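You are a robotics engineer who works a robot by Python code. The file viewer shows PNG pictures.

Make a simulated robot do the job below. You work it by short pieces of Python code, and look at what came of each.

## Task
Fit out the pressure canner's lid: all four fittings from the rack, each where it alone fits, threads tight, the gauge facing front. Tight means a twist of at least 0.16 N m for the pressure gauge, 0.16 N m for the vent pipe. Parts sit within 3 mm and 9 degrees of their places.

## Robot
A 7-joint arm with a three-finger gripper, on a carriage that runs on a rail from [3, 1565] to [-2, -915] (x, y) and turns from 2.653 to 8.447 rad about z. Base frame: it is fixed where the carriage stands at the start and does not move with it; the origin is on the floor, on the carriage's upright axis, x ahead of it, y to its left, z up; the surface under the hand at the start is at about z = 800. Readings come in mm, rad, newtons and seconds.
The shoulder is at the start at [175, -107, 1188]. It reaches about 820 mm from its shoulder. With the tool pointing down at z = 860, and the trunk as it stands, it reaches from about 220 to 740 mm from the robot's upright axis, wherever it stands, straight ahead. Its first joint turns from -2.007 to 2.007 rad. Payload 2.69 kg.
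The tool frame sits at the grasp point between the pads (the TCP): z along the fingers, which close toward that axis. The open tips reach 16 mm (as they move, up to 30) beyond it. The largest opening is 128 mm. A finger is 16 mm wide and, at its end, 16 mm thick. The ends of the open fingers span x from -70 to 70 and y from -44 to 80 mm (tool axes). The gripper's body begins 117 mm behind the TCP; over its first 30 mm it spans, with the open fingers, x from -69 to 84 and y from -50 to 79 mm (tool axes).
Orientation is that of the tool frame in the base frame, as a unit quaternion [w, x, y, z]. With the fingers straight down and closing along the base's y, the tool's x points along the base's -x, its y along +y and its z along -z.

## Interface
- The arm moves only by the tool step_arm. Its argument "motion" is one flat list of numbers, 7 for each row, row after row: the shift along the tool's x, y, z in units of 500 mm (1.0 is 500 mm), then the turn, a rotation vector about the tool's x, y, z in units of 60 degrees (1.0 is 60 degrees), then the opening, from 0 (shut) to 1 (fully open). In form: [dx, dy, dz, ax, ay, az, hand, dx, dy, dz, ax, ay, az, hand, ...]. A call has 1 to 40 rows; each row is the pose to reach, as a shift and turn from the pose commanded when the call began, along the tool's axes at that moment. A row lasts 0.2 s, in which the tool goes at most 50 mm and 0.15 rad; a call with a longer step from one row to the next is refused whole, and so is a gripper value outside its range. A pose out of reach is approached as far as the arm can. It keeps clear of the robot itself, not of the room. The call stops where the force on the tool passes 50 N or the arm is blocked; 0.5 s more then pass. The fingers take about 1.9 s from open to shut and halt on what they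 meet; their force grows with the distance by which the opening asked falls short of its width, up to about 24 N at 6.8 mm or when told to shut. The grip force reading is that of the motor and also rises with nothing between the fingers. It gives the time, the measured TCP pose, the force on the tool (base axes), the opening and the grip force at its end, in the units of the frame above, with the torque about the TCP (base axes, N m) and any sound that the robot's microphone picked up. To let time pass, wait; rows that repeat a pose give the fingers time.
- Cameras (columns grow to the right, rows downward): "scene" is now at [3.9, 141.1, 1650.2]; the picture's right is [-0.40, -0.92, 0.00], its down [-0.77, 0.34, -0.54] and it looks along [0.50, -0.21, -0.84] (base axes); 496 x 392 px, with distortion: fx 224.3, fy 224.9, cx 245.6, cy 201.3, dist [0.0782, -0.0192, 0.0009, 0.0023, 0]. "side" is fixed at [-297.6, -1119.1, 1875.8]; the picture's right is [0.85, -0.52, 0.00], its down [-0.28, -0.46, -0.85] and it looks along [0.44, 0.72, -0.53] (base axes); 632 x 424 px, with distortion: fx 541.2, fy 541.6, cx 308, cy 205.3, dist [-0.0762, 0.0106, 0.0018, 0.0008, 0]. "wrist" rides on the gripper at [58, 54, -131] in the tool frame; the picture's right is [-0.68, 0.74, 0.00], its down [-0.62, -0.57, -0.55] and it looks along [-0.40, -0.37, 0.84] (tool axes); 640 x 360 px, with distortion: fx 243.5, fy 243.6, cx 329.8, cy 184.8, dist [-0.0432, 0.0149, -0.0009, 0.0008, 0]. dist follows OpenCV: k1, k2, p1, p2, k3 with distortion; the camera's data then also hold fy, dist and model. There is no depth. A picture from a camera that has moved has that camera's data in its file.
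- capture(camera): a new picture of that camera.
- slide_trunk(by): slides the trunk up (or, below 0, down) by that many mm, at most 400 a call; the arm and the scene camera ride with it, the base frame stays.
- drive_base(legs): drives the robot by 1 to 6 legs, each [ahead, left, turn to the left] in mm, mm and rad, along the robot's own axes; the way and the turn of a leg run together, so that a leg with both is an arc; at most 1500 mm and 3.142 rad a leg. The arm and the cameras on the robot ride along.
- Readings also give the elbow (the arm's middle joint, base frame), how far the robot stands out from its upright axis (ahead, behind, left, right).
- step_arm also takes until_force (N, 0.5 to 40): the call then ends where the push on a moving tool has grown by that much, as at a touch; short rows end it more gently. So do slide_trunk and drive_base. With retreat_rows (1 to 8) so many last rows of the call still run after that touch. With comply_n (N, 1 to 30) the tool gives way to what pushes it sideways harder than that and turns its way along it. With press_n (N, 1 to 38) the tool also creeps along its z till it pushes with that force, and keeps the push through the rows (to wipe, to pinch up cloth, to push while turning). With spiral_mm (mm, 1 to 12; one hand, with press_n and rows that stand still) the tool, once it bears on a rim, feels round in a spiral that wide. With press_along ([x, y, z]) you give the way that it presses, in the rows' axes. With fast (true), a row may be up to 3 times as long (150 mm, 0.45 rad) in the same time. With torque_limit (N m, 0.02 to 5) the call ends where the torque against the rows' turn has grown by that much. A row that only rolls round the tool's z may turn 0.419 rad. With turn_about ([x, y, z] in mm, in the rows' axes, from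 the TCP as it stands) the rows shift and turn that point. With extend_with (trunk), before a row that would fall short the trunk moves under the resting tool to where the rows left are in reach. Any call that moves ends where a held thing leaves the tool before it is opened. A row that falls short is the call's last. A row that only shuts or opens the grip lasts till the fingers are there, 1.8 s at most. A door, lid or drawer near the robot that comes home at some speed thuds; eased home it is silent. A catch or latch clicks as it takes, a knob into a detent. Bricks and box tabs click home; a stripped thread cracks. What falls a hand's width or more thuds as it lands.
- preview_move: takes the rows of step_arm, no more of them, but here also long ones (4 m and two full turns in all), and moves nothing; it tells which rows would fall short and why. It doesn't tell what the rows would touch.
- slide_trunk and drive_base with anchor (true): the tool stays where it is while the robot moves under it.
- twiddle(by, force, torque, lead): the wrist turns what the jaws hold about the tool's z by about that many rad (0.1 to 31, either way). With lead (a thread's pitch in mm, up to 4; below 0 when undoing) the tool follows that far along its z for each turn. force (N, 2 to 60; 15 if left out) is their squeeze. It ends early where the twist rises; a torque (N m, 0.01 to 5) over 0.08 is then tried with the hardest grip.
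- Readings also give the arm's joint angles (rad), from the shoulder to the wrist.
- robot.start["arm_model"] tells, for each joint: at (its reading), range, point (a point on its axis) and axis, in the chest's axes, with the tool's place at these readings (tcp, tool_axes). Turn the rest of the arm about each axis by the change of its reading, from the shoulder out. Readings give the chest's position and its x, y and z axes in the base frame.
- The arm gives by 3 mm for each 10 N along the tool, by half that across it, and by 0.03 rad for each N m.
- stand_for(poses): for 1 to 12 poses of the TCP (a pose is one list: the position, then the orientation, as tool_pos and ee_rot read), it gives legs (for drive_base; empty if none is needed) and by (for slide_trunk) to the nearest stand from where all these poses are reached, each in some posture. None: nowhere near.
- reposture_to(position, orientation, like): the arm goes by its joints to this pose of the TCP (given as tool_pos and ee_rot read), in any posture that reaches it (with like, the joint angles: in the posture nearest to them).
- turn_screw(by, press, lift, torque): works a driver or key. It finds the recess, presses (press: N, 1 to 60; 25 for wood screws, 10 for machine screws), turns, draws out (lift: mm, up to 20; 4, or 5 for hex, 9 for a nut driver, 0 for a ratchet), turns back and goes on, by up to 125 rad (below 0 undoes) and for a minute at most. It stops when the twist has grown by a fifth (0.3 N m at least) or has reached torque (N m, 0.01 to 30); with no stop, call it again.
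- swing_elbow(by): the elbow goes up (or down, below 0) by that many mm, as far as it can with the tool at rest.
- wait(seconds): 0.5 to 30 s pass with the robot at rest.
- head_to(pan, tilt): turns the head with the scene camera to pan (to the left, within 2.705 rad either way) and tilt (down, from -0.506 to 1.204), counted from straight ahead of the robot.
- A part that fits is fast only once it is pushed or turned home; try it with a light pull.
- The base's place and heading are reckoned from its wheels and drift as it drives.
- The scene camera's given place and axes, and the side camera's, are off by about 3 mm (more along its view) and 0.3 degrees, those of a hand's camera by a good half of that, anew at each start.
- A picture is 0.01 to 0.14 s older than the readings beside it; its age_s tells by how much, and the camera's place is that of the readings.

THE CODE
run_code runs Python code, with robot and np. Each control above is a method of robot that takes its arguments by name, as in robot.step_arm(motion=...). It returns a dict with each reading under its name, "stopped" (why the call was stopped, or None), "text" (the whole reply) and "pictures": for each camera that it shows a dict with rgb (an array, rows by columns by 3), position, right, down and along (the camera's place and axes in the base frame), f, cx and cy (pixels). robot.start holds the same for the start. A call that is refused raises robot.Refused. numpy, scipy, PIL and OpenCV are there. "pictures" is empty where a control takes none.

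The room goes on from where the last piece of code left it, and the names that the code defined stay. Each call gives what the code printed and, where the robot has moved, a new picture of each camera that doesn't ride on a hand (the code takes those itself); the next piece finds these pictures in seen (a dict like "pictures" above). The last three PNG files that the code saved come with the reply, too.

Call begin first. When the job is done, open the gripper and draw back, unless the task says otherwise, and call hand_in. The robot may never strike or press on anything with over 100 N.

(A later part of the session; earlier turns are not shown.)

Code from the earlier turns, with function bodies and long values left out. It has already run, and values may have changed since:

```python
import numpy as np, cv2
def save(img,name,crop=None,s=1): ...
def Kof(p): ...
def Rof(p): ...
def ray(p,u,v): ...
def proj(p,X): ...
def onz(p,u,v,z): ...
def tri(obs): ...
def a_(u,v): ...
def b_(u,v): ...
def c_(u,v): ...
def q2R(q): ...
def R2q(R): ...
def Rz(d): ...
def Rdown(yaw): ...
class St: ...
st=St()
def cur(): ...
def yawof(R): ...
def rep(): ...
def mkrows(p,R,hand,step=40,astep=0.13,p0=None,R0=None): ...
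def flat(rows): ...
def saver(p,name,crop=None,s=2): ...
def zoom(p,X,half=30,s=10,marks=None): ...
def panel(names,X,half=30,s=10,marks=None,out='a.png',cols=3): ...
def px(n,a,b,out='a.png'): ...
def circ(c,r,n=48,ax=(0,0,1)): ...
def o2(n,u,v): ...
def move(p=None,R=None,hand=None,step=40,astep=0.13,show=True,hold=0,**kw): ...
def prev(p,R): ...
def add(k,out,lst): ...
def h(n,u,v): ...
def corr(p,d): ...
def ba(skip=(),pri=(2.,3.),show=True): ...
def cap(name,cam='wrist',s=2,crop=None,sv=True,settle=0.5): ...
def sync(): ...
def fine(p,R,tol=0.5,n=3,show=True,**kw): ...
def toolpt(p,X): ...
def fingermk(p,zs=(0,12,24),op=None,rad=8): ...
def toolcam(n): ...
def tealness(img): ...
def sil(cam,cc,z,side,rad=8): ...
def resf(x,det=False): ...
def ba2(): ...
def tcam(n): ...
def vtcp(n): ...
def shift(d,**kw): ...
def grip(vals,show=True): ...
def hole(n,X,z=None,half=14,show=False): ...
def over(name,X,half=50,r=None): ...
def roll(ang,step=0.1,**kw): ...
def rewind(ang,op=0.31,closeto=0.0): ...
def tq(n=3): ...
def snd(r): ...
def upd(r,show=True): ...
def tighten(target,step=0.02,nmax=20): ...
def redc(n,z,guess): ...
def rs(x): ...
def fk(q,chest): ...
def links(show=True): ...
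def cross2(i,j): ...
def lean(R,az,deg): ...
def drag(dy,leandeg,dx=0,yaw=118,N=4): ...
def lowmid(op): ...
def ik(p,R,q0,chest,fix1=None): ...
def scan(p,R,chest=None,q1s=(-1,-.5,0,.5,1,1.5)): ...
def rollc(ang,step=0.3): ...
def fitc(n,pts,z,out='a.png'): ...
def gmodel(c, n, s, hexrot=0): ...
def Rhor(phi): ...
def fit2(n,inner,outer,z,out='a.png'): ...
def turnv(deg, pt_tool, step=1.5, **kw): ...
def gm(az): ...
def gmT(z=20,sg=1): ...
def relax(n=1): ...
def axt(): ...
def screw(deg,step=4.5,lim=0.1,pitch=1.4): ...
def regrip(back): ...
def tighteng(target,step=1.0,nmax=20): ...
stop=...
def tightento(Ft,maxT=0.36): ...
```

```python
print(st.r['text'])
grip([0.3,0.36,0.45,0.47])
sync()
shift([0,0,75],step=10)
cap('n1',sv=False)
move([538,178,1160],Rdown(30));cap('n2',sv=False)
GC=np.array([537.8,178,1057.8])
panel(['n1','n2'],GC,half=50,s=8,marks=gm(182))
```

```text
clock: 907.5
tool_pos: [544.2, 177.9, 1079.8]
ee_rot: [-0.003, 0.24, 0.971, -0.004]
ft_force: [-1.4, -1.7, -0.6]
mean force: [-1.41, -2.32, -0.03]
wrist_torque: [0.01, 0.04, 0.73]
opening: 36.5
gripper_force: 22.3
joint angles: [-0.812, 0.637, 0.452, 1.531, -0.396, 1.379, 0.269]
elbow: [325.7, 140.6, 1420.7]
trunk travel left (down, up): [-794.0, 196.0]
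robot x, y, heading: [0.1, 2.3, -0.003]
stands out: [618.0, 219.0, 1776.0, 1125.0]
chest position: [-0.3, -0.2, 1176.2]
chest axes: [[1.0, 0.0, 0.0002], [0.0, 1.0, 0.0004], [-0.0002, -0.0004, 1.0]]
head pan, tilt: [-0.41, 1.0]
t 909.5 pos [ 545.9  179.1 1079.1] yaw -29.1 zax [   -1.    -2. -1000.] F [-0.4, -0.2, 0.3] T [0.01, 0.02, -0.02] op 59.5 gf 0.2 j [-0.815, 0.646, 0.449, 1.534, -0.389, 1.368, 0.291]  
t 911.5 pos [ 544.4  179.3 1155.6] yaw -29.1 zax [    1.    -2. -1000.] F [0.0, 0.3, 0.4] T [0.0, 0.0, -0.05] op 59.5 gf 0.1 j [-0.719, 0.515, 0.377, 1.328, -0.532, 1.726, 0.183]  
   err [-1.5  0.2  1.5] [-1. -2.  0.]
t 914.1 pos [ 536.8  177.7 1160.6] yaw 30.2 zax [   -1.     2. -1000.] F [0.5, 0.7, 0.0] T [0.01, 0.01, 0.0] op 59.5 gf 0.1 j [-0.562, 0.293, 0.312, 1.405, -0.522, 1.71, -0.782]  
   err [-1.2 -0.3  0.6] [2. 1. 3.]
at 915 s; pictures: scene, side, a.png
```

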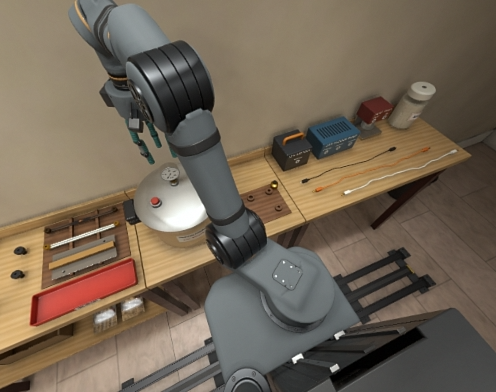

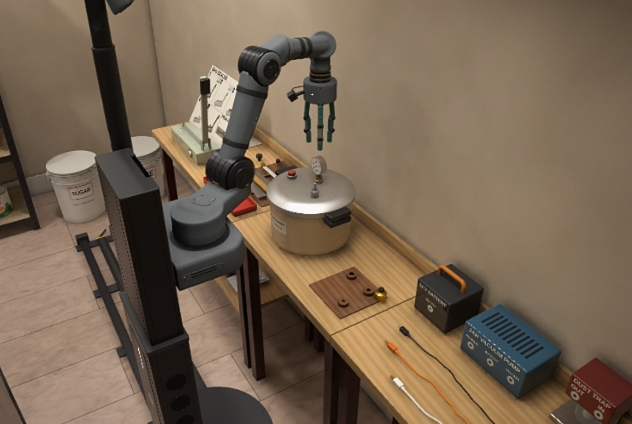

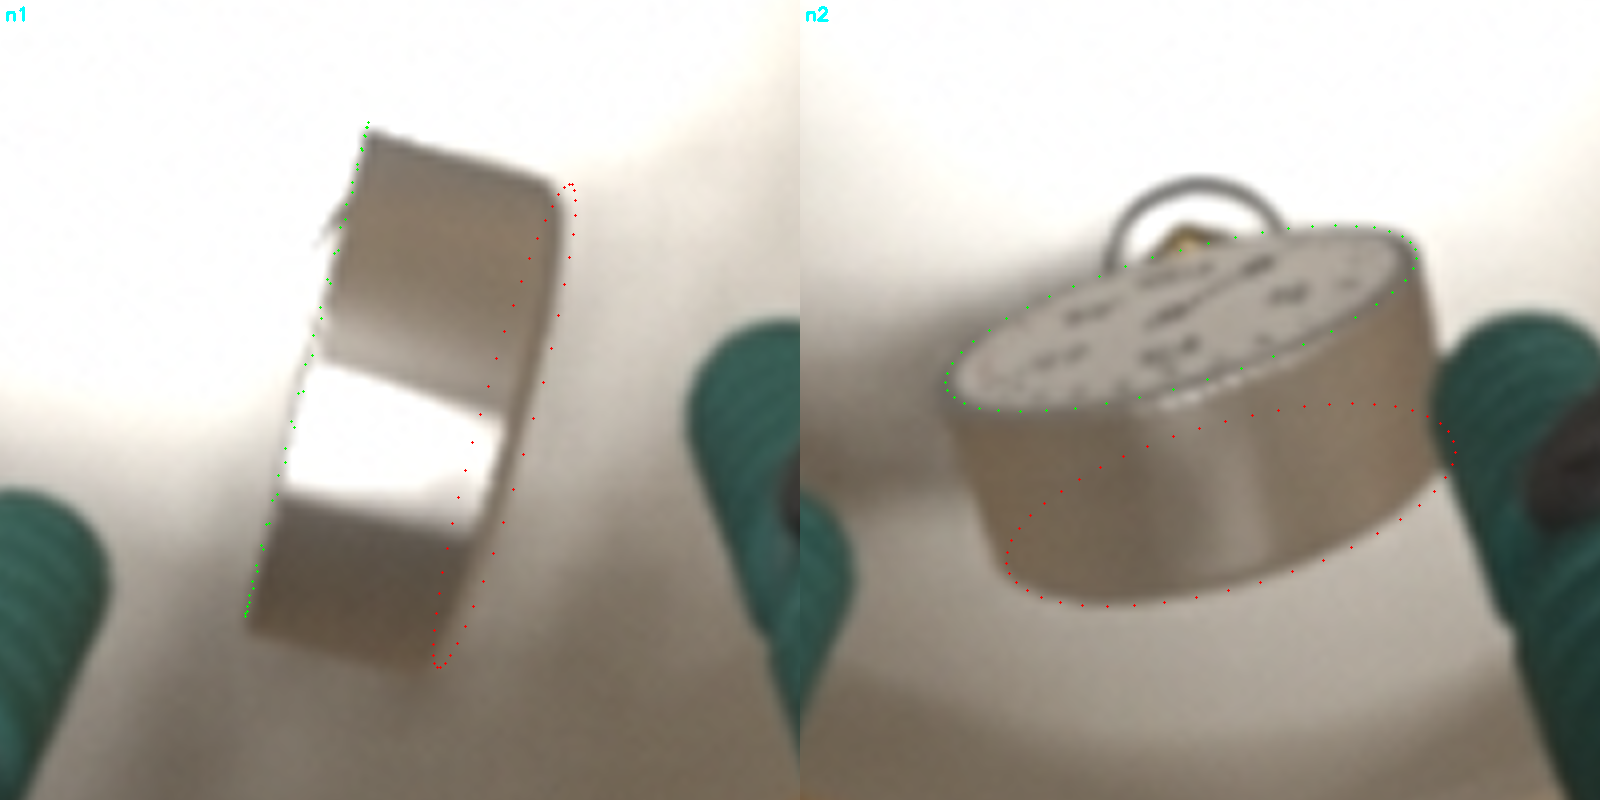

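```python
move([520,40,1165],Rdown(30),hand=0.42)
move([506,-190,1100],Rdown(0))
move([506,-214,900],Rdown(-32),step=25);links()
cap('q1',sv=False)
move([506,-214,900],Rdown(88));links()
cap('q2',sv=False);rep()
WC=np.array([506.3,-214.6])
mk=[(circ([*WC,840],7.5),(255,0,0)),(circ([*WC,826],17),(0,255,0)),(circ([*WC,806],17),(0,255,255))]
panel(['q1','q2','w3','w4'],[*WC,825],half=35,s=7,cols=2,marks=mk)
```

```text
t 915.8 pos [ 520.3   39.7 1165.4] yaw 30.0 zax [    3.     5. -1000.] F [1.0, 0.7, 0.2] T [-0.01, -0.03, 0.01] op 53.8 gf 0.0 j [-0.386, 0.447, 0.157, 1.606, -0.49, 1.646, -1.082]  
   err [ 0.3 -0.3  0.4] [ 5. -3.  0.]
t 917.5 pos [ 504.9 -189.2 1102.6] yaw -0.1 zax [    0.     2. -1000.] F [-1.0, 0.1, -1.0] T [-0.01, 0.02, 0.01] op 53.8 gf 0.0 j [-0.051, 0.653, 0.311, 1.66, -0.393, 1.386, -0.997]  
   err [-1.1  0.8  2.6] [ 2.  0. -2.]
t 919.8 pos [ 506.1 -213.6  900.8] yaw -31.8 zax [    3.     3. -1000.] F [0.0, -1.0, 0.3] T [0.01, -0.03, 0.01] op 53.8 gf 0.1 j [-0.234, 0.941, 0.785, 1.777, -0.168, 0.672, -0.33]  
   err [0.1 0.4 0.8] [ 3. -3.  4.]
  sh [ 213.   36. 1178.] el [ 386. -112. 1356.] j5 [ 439. -157. 1313.] j6 [ 505. -214. 1181.] j7 [ 505. -214. 1111.] out 577.0
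t 924.1 pos [ 505.7 -214.5  900.9] yaw 88.1 zax [   -0.    -6. -1000.] F [0.0, 0.5, 0.1] T [-0.02, 0.01, 0.03] op 53.8 gf 0.1 j [0.045, 0.574, 0.717, 1.941, -0.152, 0.557, -2.29]  
   err [-0.3 -0.5  0.9] [-6.  0.  1.]
  sh [ 217.   -7. 1178.] el [ 392. -132. 1371.] j5 [ 446. -170. 1322.] j6 [ 506. -213. 1181.] j7 [ 506. -213. 1111.] out 565.0
t 924.6 pos [ 505.7 -214.5  901. ] yaw 87.9 zax [   -0.    -6. -1000.] F [0.7, 0.1, 0.2] T [0.0, 0.03, 0.01] op 53.8 gf 0.0 j [0.045, 0.574, 0.717, 1.941, -0.152, 0.557, -2.288]
at 925 s; pictures: scene, side, a.png
```

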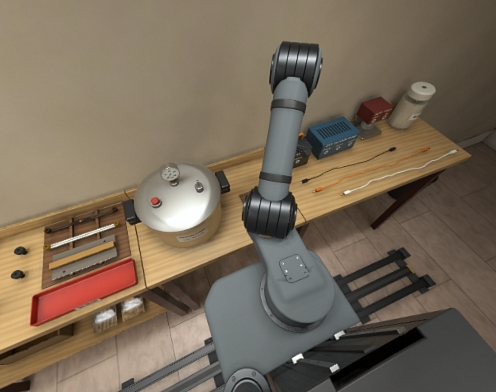

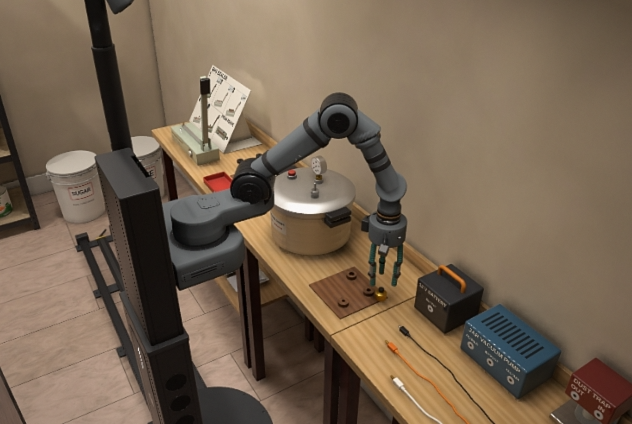

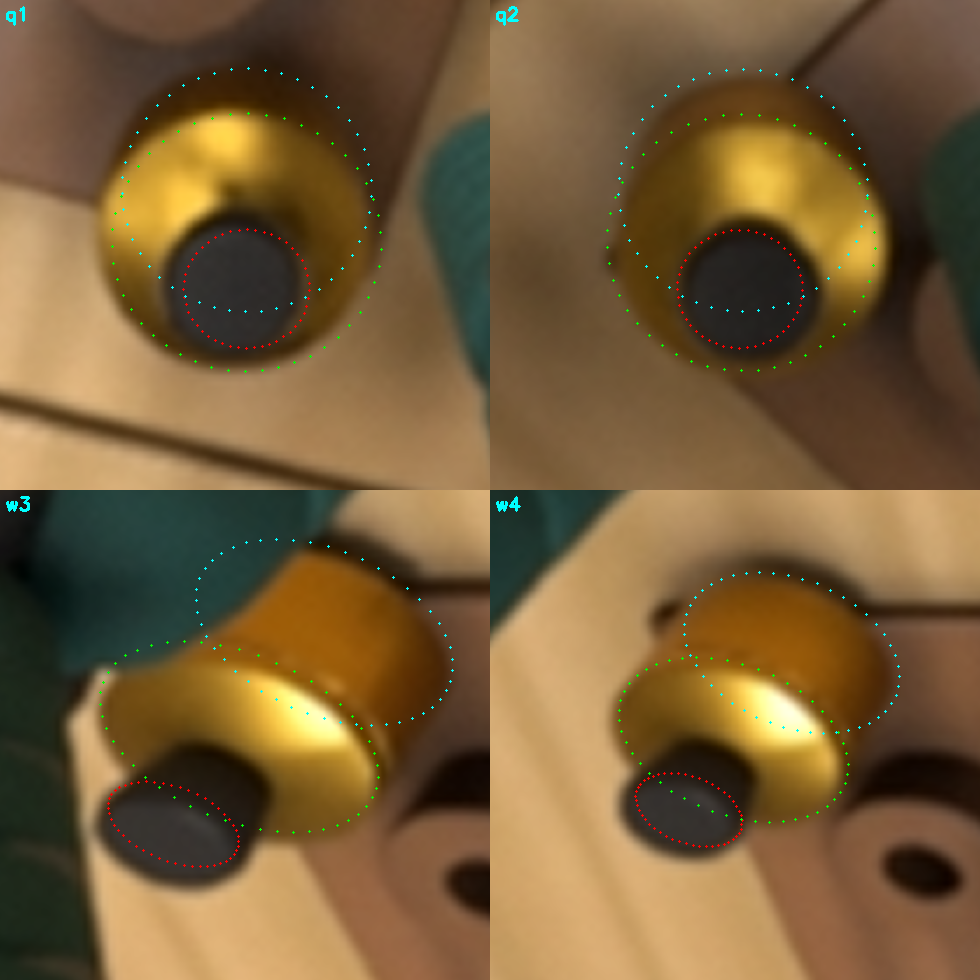

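```python
t,e=tri([px('q1',236,287),px('q2',751,290),px('w3',169,830),px('w4',681,813)]);print(t,e)
move([505.6,-213.6,880],Rdown(-32),hand=0.39)
p=cap('q3',sv=False);pv,Rv=vtcp('q3');print(pv)
r=shift([0,0,839.5-pv[2]],step=3,until_force=3)
p=cap('q4',sv=False);rep();pv,Rv=vtcp('q4');print(pv)
mk=[(circ([*pv[:2],840],8.5),(255,0,0)),(circ([*pv[:2],826],17),(0,255,0)),(circ([*pv[:2],806],17),(0,255,255))]
panel(['q4'],[*WC,825],half=55,s=8,marks=mk)
```

```text
[ 505.65 -214.58  841.03] [0.81 0.91 0.48 1.2 ]
t 928.3 pos [ 505.4 -214.8  881.5] yaw -32.3 zax [   -4.    -1. -1000.] F [0.1, 0.0, -0.3] T [0.02, 0.01, -0.03] op 49.7 gf 0.1 j [-0.213, 0.913, 0.829, 1.782, -0.168, 0.618, -0.286]  
   err [-0.2 -1.2  1.5] [-1.  4. -5.]
[ 505.81 -215.24  881.36]
t 931.9 pos [ 504.  -213.4  839.6] yaw -32.0 zax [   -7.    -2. -1000.] F [-0.6, 0.8, -0.4] T [0.01, 0.04, 0.01] op 49.7 gf 0.1 j [-0.218, 0.92, 0.948, 1.758, -0.141, 0.508, -0.26]  
   err [-1.6   0.2   1.46] [-2.  7. -1.]
t 932.4 pos [ 504.  -213.3  839.7] yaw -32.0 zax [   -7.    -2. -1000.] F [0.2, 0.2, -0.7] T [0.03, 0.0, -0.02] op 49.7 gf 0.0 j [-0.22, 0.92, 0.948, 1.759, -0.141, 0.508, -0.26]  
[ 504.85 -215.95  839.53]
at 932 s; pictures: scene, side, a.png
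```

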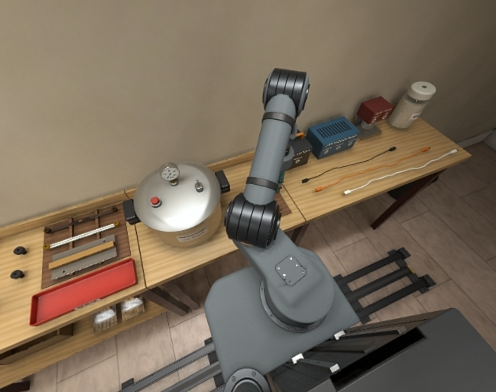

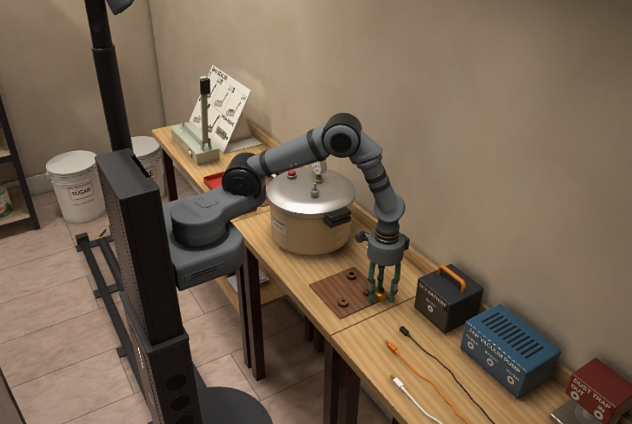

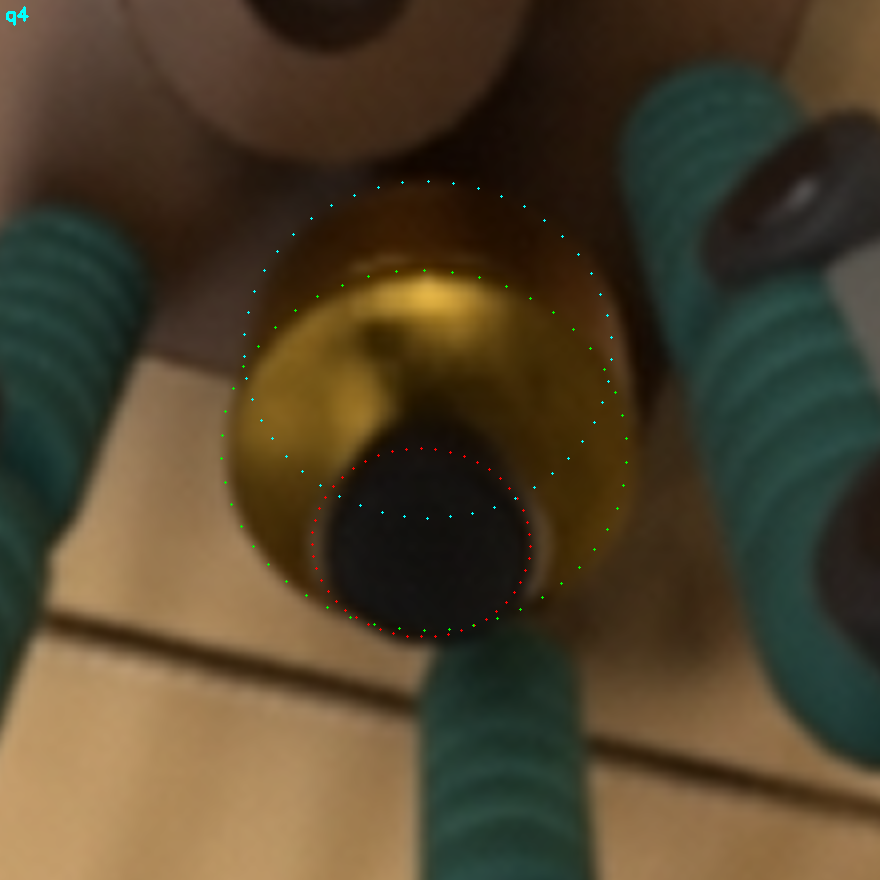

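```python
shift([0.7,0,0])
grip([0.35,0.32,0.29,0.26,0.23,0.2,0.17,0.17])
shift([0,0,50],step=8)
cap('q5',sv=False);rep();print(st.r['mean force'])
mk=[(circ([0,0,-0.7],8.5),(255,0,0)),(circ([0,0,13.5],17),(0,255,0)),(circ([0,0,33.5],17),(0,255,255))]
panel([tcam('q5')],[0,0,15],half=50,s=7,marks=mk,out='b.png')
move([490,-150,1145],Rdown(-20),step=25)
move([477.7,106,1145],Rdown(0),step=25)
sync();move([477.7,106.3,1142],Rdown(0))
p=cap('q6',sv=False);rep();pv,Rv=vtcp('q6');print(pv,Rv[:,2]*1000)
mk=[(circ([*pv[:2],1046.3],3.3),(255,0,0)),(circ([*pv[:2],1019.5],13),(0,255,0))]
panel(['q6'],[477.7,106.3,1040],half=28,s=14,marks=mk)
```

```text
t 932.9 pos [ 507.3 -213.6  838.7] yaw -32.0 zax [   -7.    -2. -1000.] F [-0.8, 0.3, 0.2] T [-0.03, -0.01, -0.02] op 49.7 gf 0.1 j [-0.218, 0.916, 0.949, 1.754, -0.143, 0.511, -0.26]  
   err [1.   0.   0.56] [-2.  7. -1.]
t 935.7 pos [ 506.3 -212.9  839.4] yaw -32.0 zax [   -1.    -4. -1000.] F [0.5, 0.8, 0.5] T [0.02, -0.01, 0.01] op 33.1 gf 22.8 j [-0.222, 0.923, 0.946, 1.763, -0.133, 0.497, -0.264]  
t 937.5 pos [ 506.  -214.1  888.6] yaw -32.0 zax [   -1.    -4. -1000.] F [0.0, 0.3, -1.7] T [-0.01, -0.02, 0.01] op 33.1 gf 23.4 j [-0.208, 0.906, 0.805, 1.798, -0.166, 0.621, -0.295]  
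   err [-0.3  -0.5   0.46] [-4.  1. -1.]
t 938.0 pos [ 505.8 -214.1  888.4] yaw -32.0 zax [   -1.    -4. -1000.] F [0.6, -0.3, -0.7] T [0.01, -0.03, 0.05] op 33.1 gf 23.4 j [-0.208, 0.906, 0.805, 1.798, -0.166, 0.621, -0.295]  
[-0.1, 0.07, -1.48]
t 940.6 pos [ 488.3 -148.9 1146.7] yaw -20.0 zax [    1.    -4. -1000.] F [1.0, 0.1, -1.9] T [0.0, 0.01, 0.0] op 33.1 gf 23.7 j [-0.164, 0.73, 0.195, 1.634, -0.464, 1.56, -0.674]  
   err [-1.7  1.1  1.7] [-4. -1. -1.]
t 943.2 pos [ 475.9  105.5 1145.9] yaw 0.1 zax [    2.    -2. -1000.] F [-0.3, 0.0, -2.6] T [0.01, -0.01, 0.02] op 33.1 gf 23.4 j [-0.604, 0.548, 0.066, 1.81, -0.436, 1.501, -0.382]  
   err [-1.8 -0.5  0.9] [-2. -2.  2.]
t 943.7 pos [ 478.5  106.5 1141.7] yaw 0.0 zax [    0.     0. -1000.] F [0.9, 0.0, -2.3] T [0.01, 0.01, -0.03] op 33.1 gf 23.0 j [-0.606, 0.55, 0.075, 1.813, -0.428, 1.485, -0.375]  
   err [ 0.8  0.2 -0.3] [0. 0. 0.]
t 944.2 pos [ 478.6  106.6 1141.2] yaw 0.0 zax [    2.     0. -1000.] F [0.5, 0.6, -2.3] T [0.0, 0.0, -0.02] op 33.1 gf 23.2 j [-0.606, 0.55, 0.077, 1.815, -0.426, 1.482, -0.374]  
[ 477.06  105.3  1140.72] [   0.6     3.99 -999.98]
at 944 s; pictures: scene, side, b.png, a.png
```

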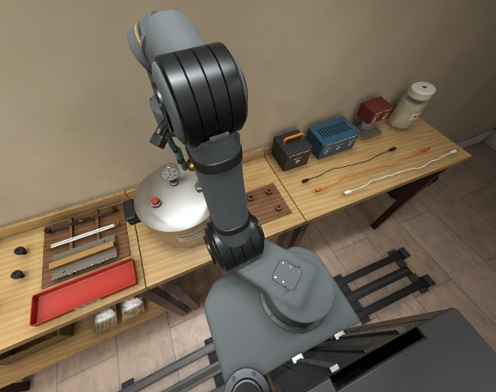

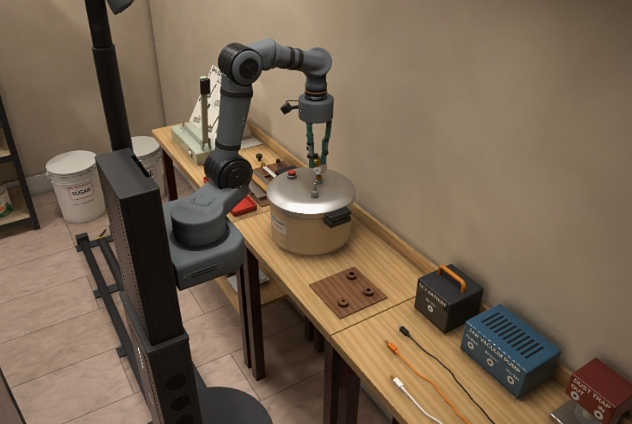

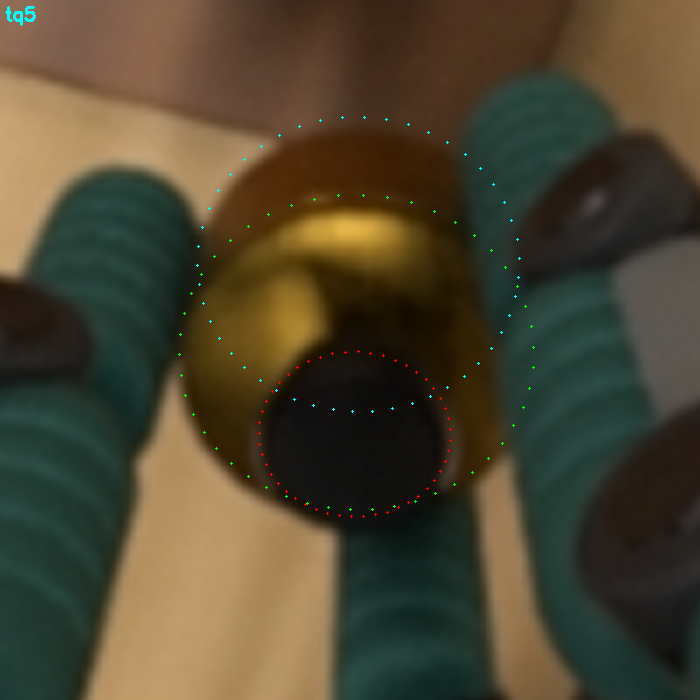

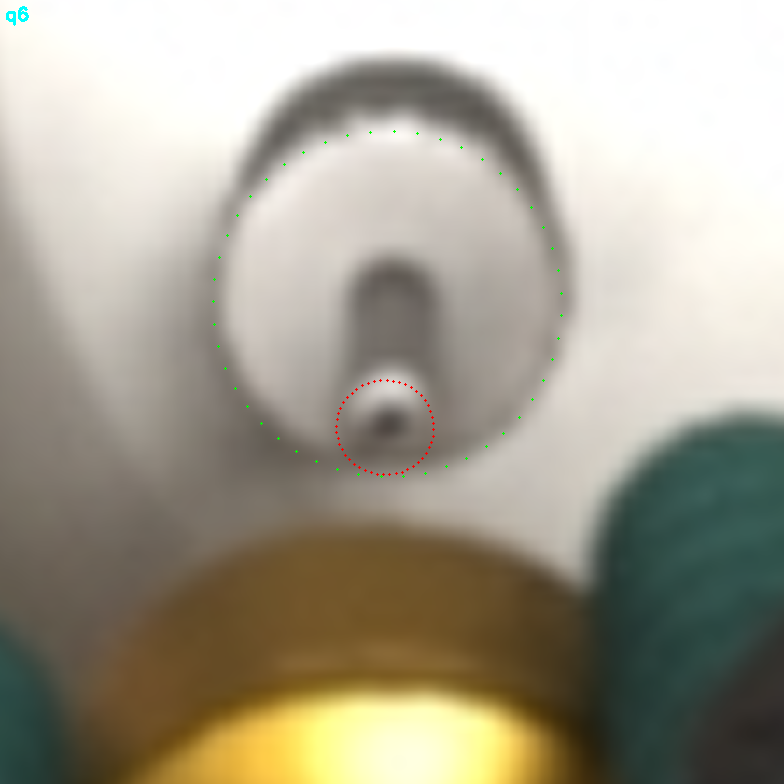

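```python
e=onz(*px('q6',389,421),1046.3)-pv;print(e)
shift([e[0],e[1]-0.1,-52],step=8)
r=shift([0,0,-38],step=1.2,until_force=2.5)
p=cap('q7',sv=False);rep();pv,Rv=vtcp('q7');print(pv,st.r['mean force'])
mk=[(circ([*pv[:2],1007.5],12.4),(255,0,0)),(circ([*pv[:2],1019.5],13),(0,255,0)),(circ([*pv[:2],998],12.4),(0,255,255))]
panel(['q7'],[477.7,106.3,1030],half=40,s=10,marks=mk)
```

```text
[ -0.14   0.51 -94.42]
t 946.0 pos [ 477.9  107.  1088.4] yaw 0.0 zax [    0.     2. -1000.] F [0.0, 0.5, -2.3] T [0.02, -0.03, 0.0] op 33.1 gf 23.5 j [-0.681, 0.656, 0.147, 1.957, -0.333, 1.218, -0.312]  
   err [ 0.34  0.29 -1.6 ] [2. 0. 0.]
   EXTRA {'stopped in row 27': "the force on the tool changed by as much as was asked; the commanded pose now lies on the row's line, as far along as the tool got"}
t 951.9 pos [ 478.2  108.3 1061.6] yaw 0.0 zax [    0.     0. -1000.] F [0.2, 0.4, 0.4] T [0.0, 0.02, 0.02] op 33.1 gf 23.7 j [-0.695, 0.674, 0.195, 2.019, -0.288, 1.08, -0.274] STOP stopped in row 27: the force on the tool changed by as much as was asked; the commanded pose now lies on the row's line, as far along as the tool got
t 952.4 pos [ 478.2  108.3 1061.6] yaw 0.0 zax [    0.     0. -1000.] F [-0.9, -1.0, -0.1] T [0.02, 0.01, 0.0] op 33.1 gf 23.2 j [-0.695, 0.674, 0.195, 2.019, -0.288, 1.082, -0.274]  
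[ 476.6   106.73 1059.75] [-0.08, -0.25, 0.08]
at 952 s; pictures: scene, side, a.png
```

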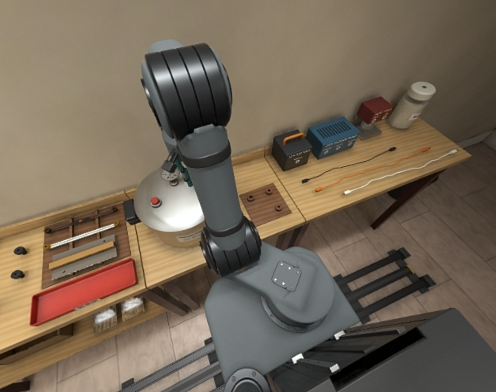

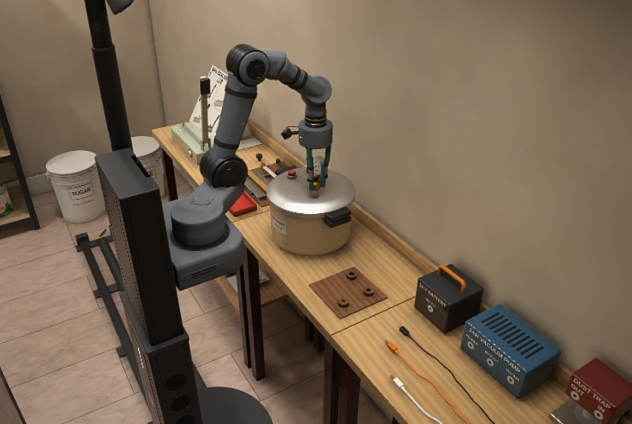

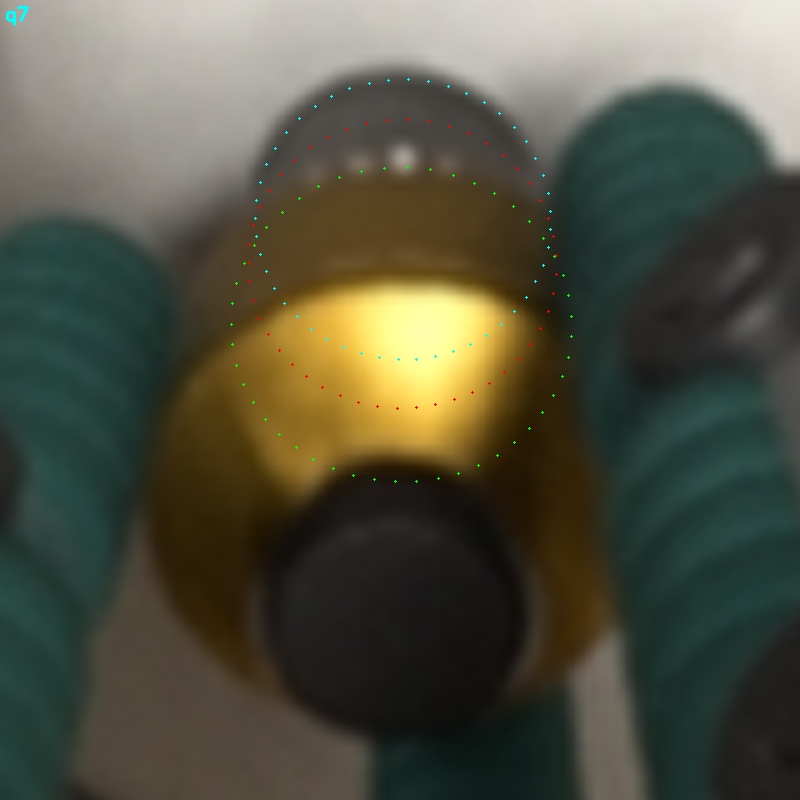

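```python
z0=cur()[0][2]
r=upd(robot.step_arm(motion=[0,0,0,0,0,0,st.hand]*10,press_n=6));print(z0-cur()[0][2],r['mean force'])
sync();shift([0,0,1.5],step=0.7);upd(robot.wait(seconds=0.5));print(st.r['mean force'])
grip([0.24,0.28,0.33,0.38])
sync()
shift([0,0,50],step=6,until_force=4)
p=cap('q8',sv=False)
shift([0,0,50],step=15)
panel(['q8'],[477.7,106.3,1040],half=40,s=10)
```

```text
t 954.5 pos [ 478.2  108.3 1061.5] yaw 0.0 zax [    2.     0. -1000.] F [0.0, -0.1, 5.3] T [-0.03, 0.03, -0.02] op 33.1 gf 22.8 j [-0.693, 0.674, 0.195, 2.021, -0.288, 1.079, -0.272]  
0.09999999999990905 [0.2, 0.1, 3.79]
t 955.2 pos [ 478.2  108.3 1061.6] yaw 0.0 zax [    0.     0. -1000.] F [0.1, 0.1, -0.5] T [0.01, 0.01, -0.01] op 33.1 gf 23.6 j [-0.693, 0.672, 0.195, 2.019, -0.288, 1.082, -0.272]  
   err [ 0.   0.  -1.4] [0. 2. 0.]
t 955.7 pos [ 478.2  108.3 1061.6] yaw 0.0 zax [    0.     0. -1000.] F [-0.7, 1.1, 0.5] T [0.0, 0.0, 0.01] op 33.1 gf 23.4 j [-0.693, 0.672, 0.195, 2.019, -0.288, 1.082, -0.272]  
[0.22, 0.22, 0.17]
t 956.9 pos [ 478.2  108.3 1061.6] yaw 0.0 zax [    0.     0. -1000.] F [-0.5, 0.8, 0.3] T [-0.01, 0.02, 0.01] op 48.8 gf 0.1 j [-0.693, 0.672, 0.195, 2.019, -0.288, 1.082, -0.272]  
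t 959.3 pos [ 479.6  107.  1109.9] yaw 0.0 zax [    0.     0. -1000.] F [-0.4, -0.1, -0.9] T [-0.02, 0.03, -0.01] op 48.8 gf 0.0 j [-0.656, 0.62, 0.119, 1.899, -0.368, 1.323, -0.337]  
   err [ 1.4 -1.3 -1.7] [0. 0. 0.]
t 961.0 pos [ 478.5  107.7 1159.2] yaw 0.0 zax [    2.     0. -1000.] F [0.0, 0.4, -0.2] T [0.0, 0.02, -0.03] op 48.8 gf 0.0 j [-0.614, 0.557, 0.073, 1.74, -0.466, 1.581, -0.412]  
   err [ 0.3 -0.6 -2.4] [ 0. -2.  0.]
at 961 s; pictures: scene, side, a.png
```

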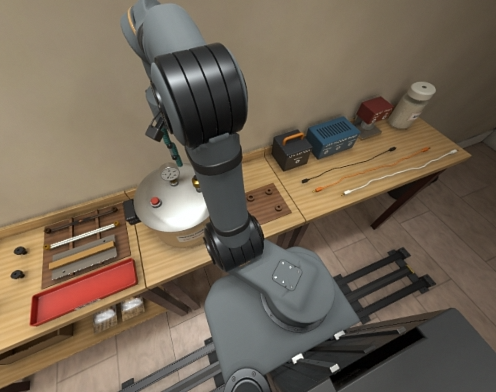

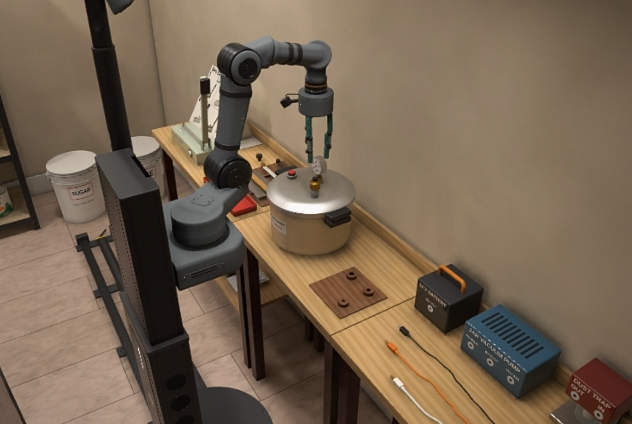

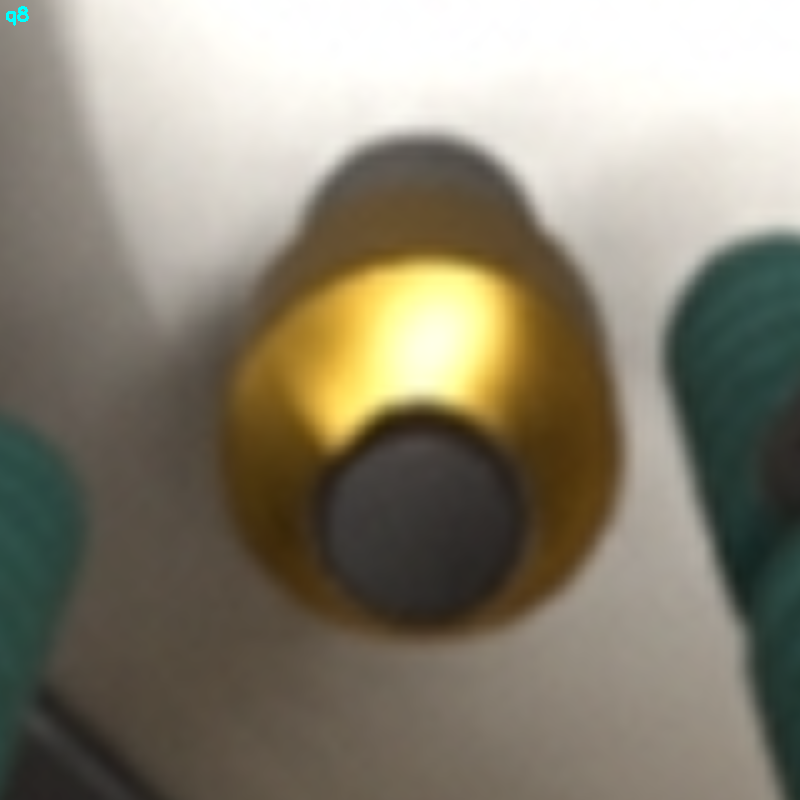

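```python
move([430,-10,1160],Rdown(60),hand=0.5)
move([440,-40,1080],lean(Rdown(100),-110,25),hand=1.0,astep=0.08);links()
p=cap('f1',sv=False)
saver(p,'a.png',None,2)
move([440,-120,1180],Rdown(20),astep=0.1);links()
upd(robot.wait(seconds=5))
cap('f2','side',s=7,crop=(255,140,375,260),settle=0)
cap('f3','scene',s=7,crop=(115,145,245,255),settle=0)
```

```text
t 963.2 pos [ 430.7  -10.8 1155.4] yaw 59.8 zax [    0.     0. -1000.] F [-0.9, -0.6, 0.3] T [0.04, 0.01, -0.01] op 64.2 gf 0.1 j [-0.241, 0.461, -0.155, 2.002, -0.452, 1.541, -1.717]  
   err [ 0.7 -0.8 -4.6] [ 0.  0. -3.]
t 965.9 pos [ 440.4  -40.8 1078.9] yaw 99.7 zax [ 141.  400. -906.] F [-0.2, -1.0, 0.2] T [-0.01, -0.03, 0.0] op 128.1 gf 0.1 j [0.25, 0.293, -0.028, 2.353, 0.209, 1.148, -2.93]  
   err [ 0.4 -0.8 -1.1] [ 4.  6. -3.]
  sh [ 212.  -39. 1178.] el [ 235.  -53. 1466.] j5 [ 303.  -93. 1440.] j6 [ 401. -153. 1331.] j7 [ 411. -125. 1268.] out 501.0
t 969.8 pos [ 440.2 -120.1 1178.1] yaw 19.9 zax [    0.    -2. -1000.] F [-0.7, -0.2, 0.4] T [0.01, -0.02, -0.01] op 128.1 gf 0.0 j [-0.026, 0.534, -0.049, 1.803, -0.503, 1.662, -1.356]  
   err [ 0.2 -0.1 -1.9] [-2. -0. -1.]
  sh [ 217.    4. 1178.] el [ 235.   -6. 1466.] j5 [ 305.  -45. 1487.] j6 [ 441. -121. 1458.] j7 [ 441. -121. 1388.] out 529.0
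t 974.8 pos [ 440.2 -119.8 1177.7] yaw 19.9 zax [   -2.    -0. -1000.] F [0.2, -0.5, 0.1] T [0.0, -0.01, 0.0] op 128.1 gf 0.0 j [-0.026, 0.532, -0.049, 1.805, -0.503, 1.662, -1.356]
at 975 s; pictures: scene, side, a.png, f2.png, f3.png
```

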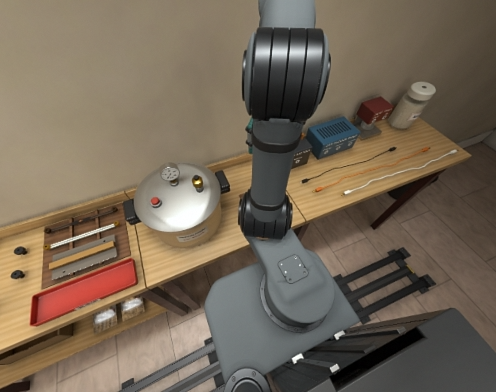

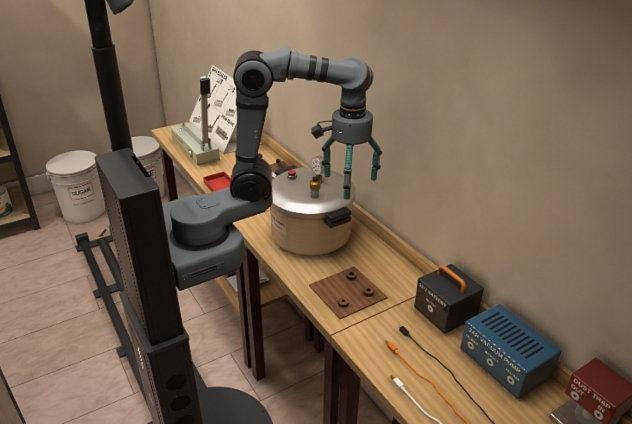

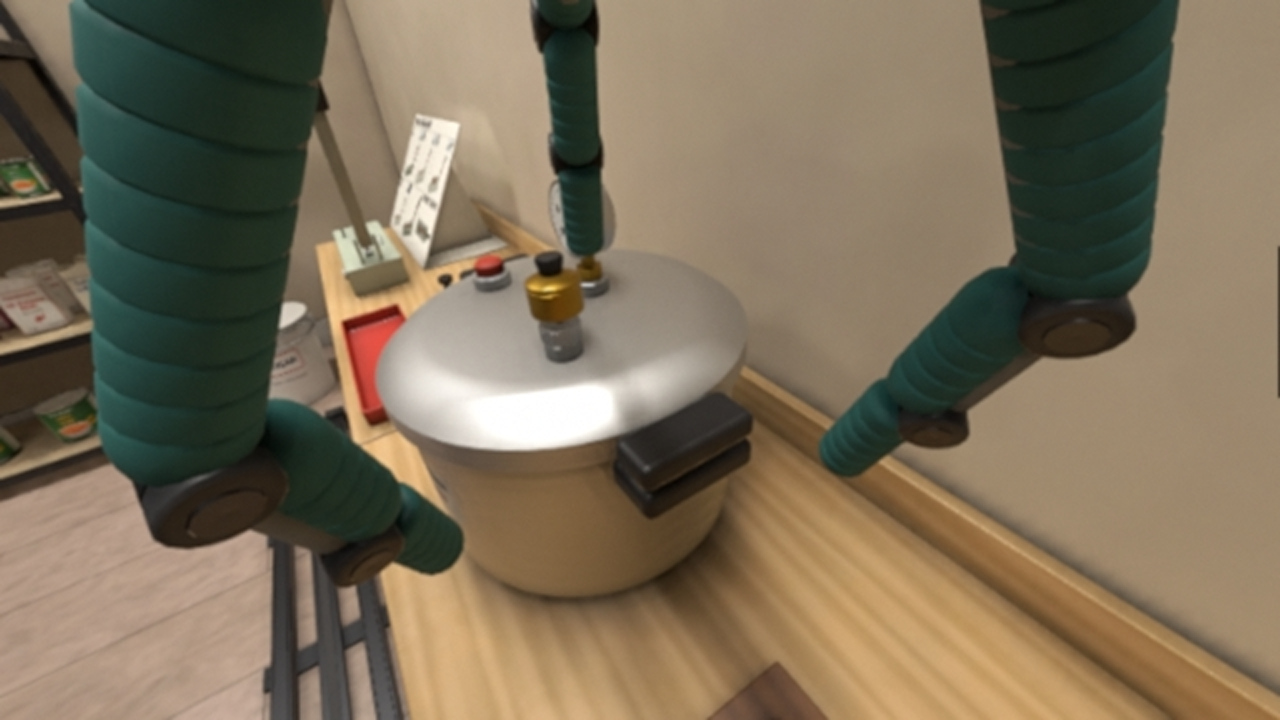

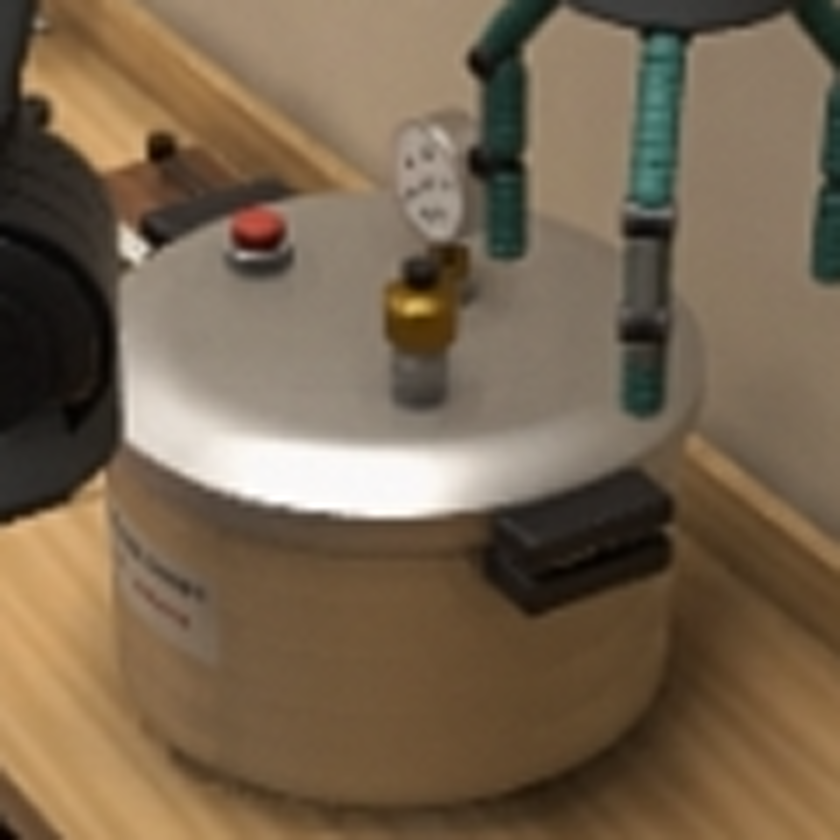

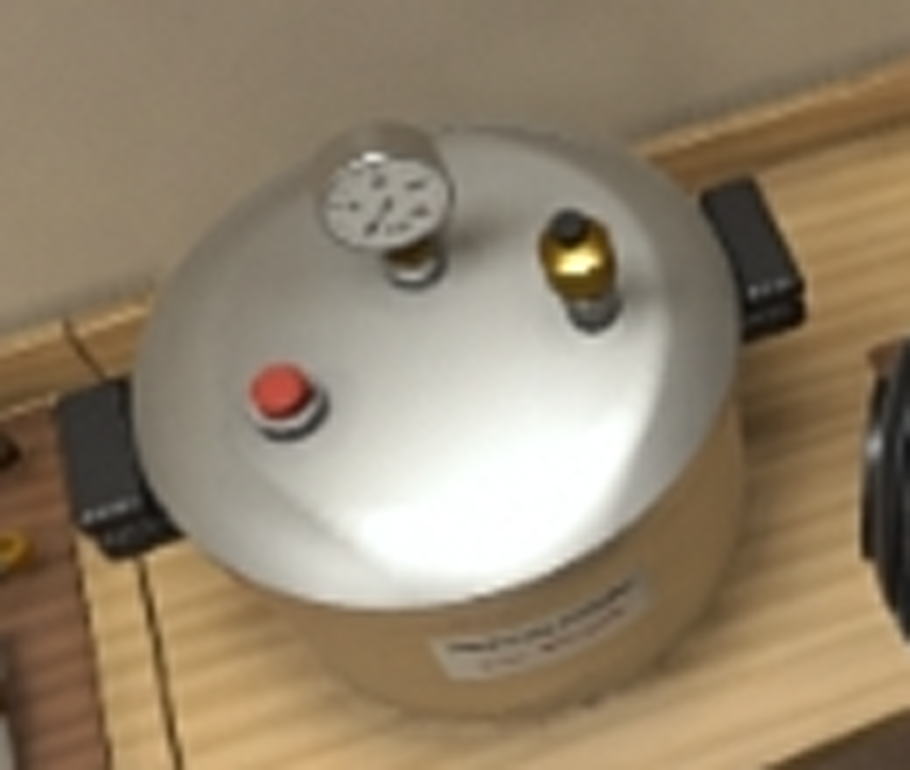

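Request:
hand_in()

```text
Handed in.
```

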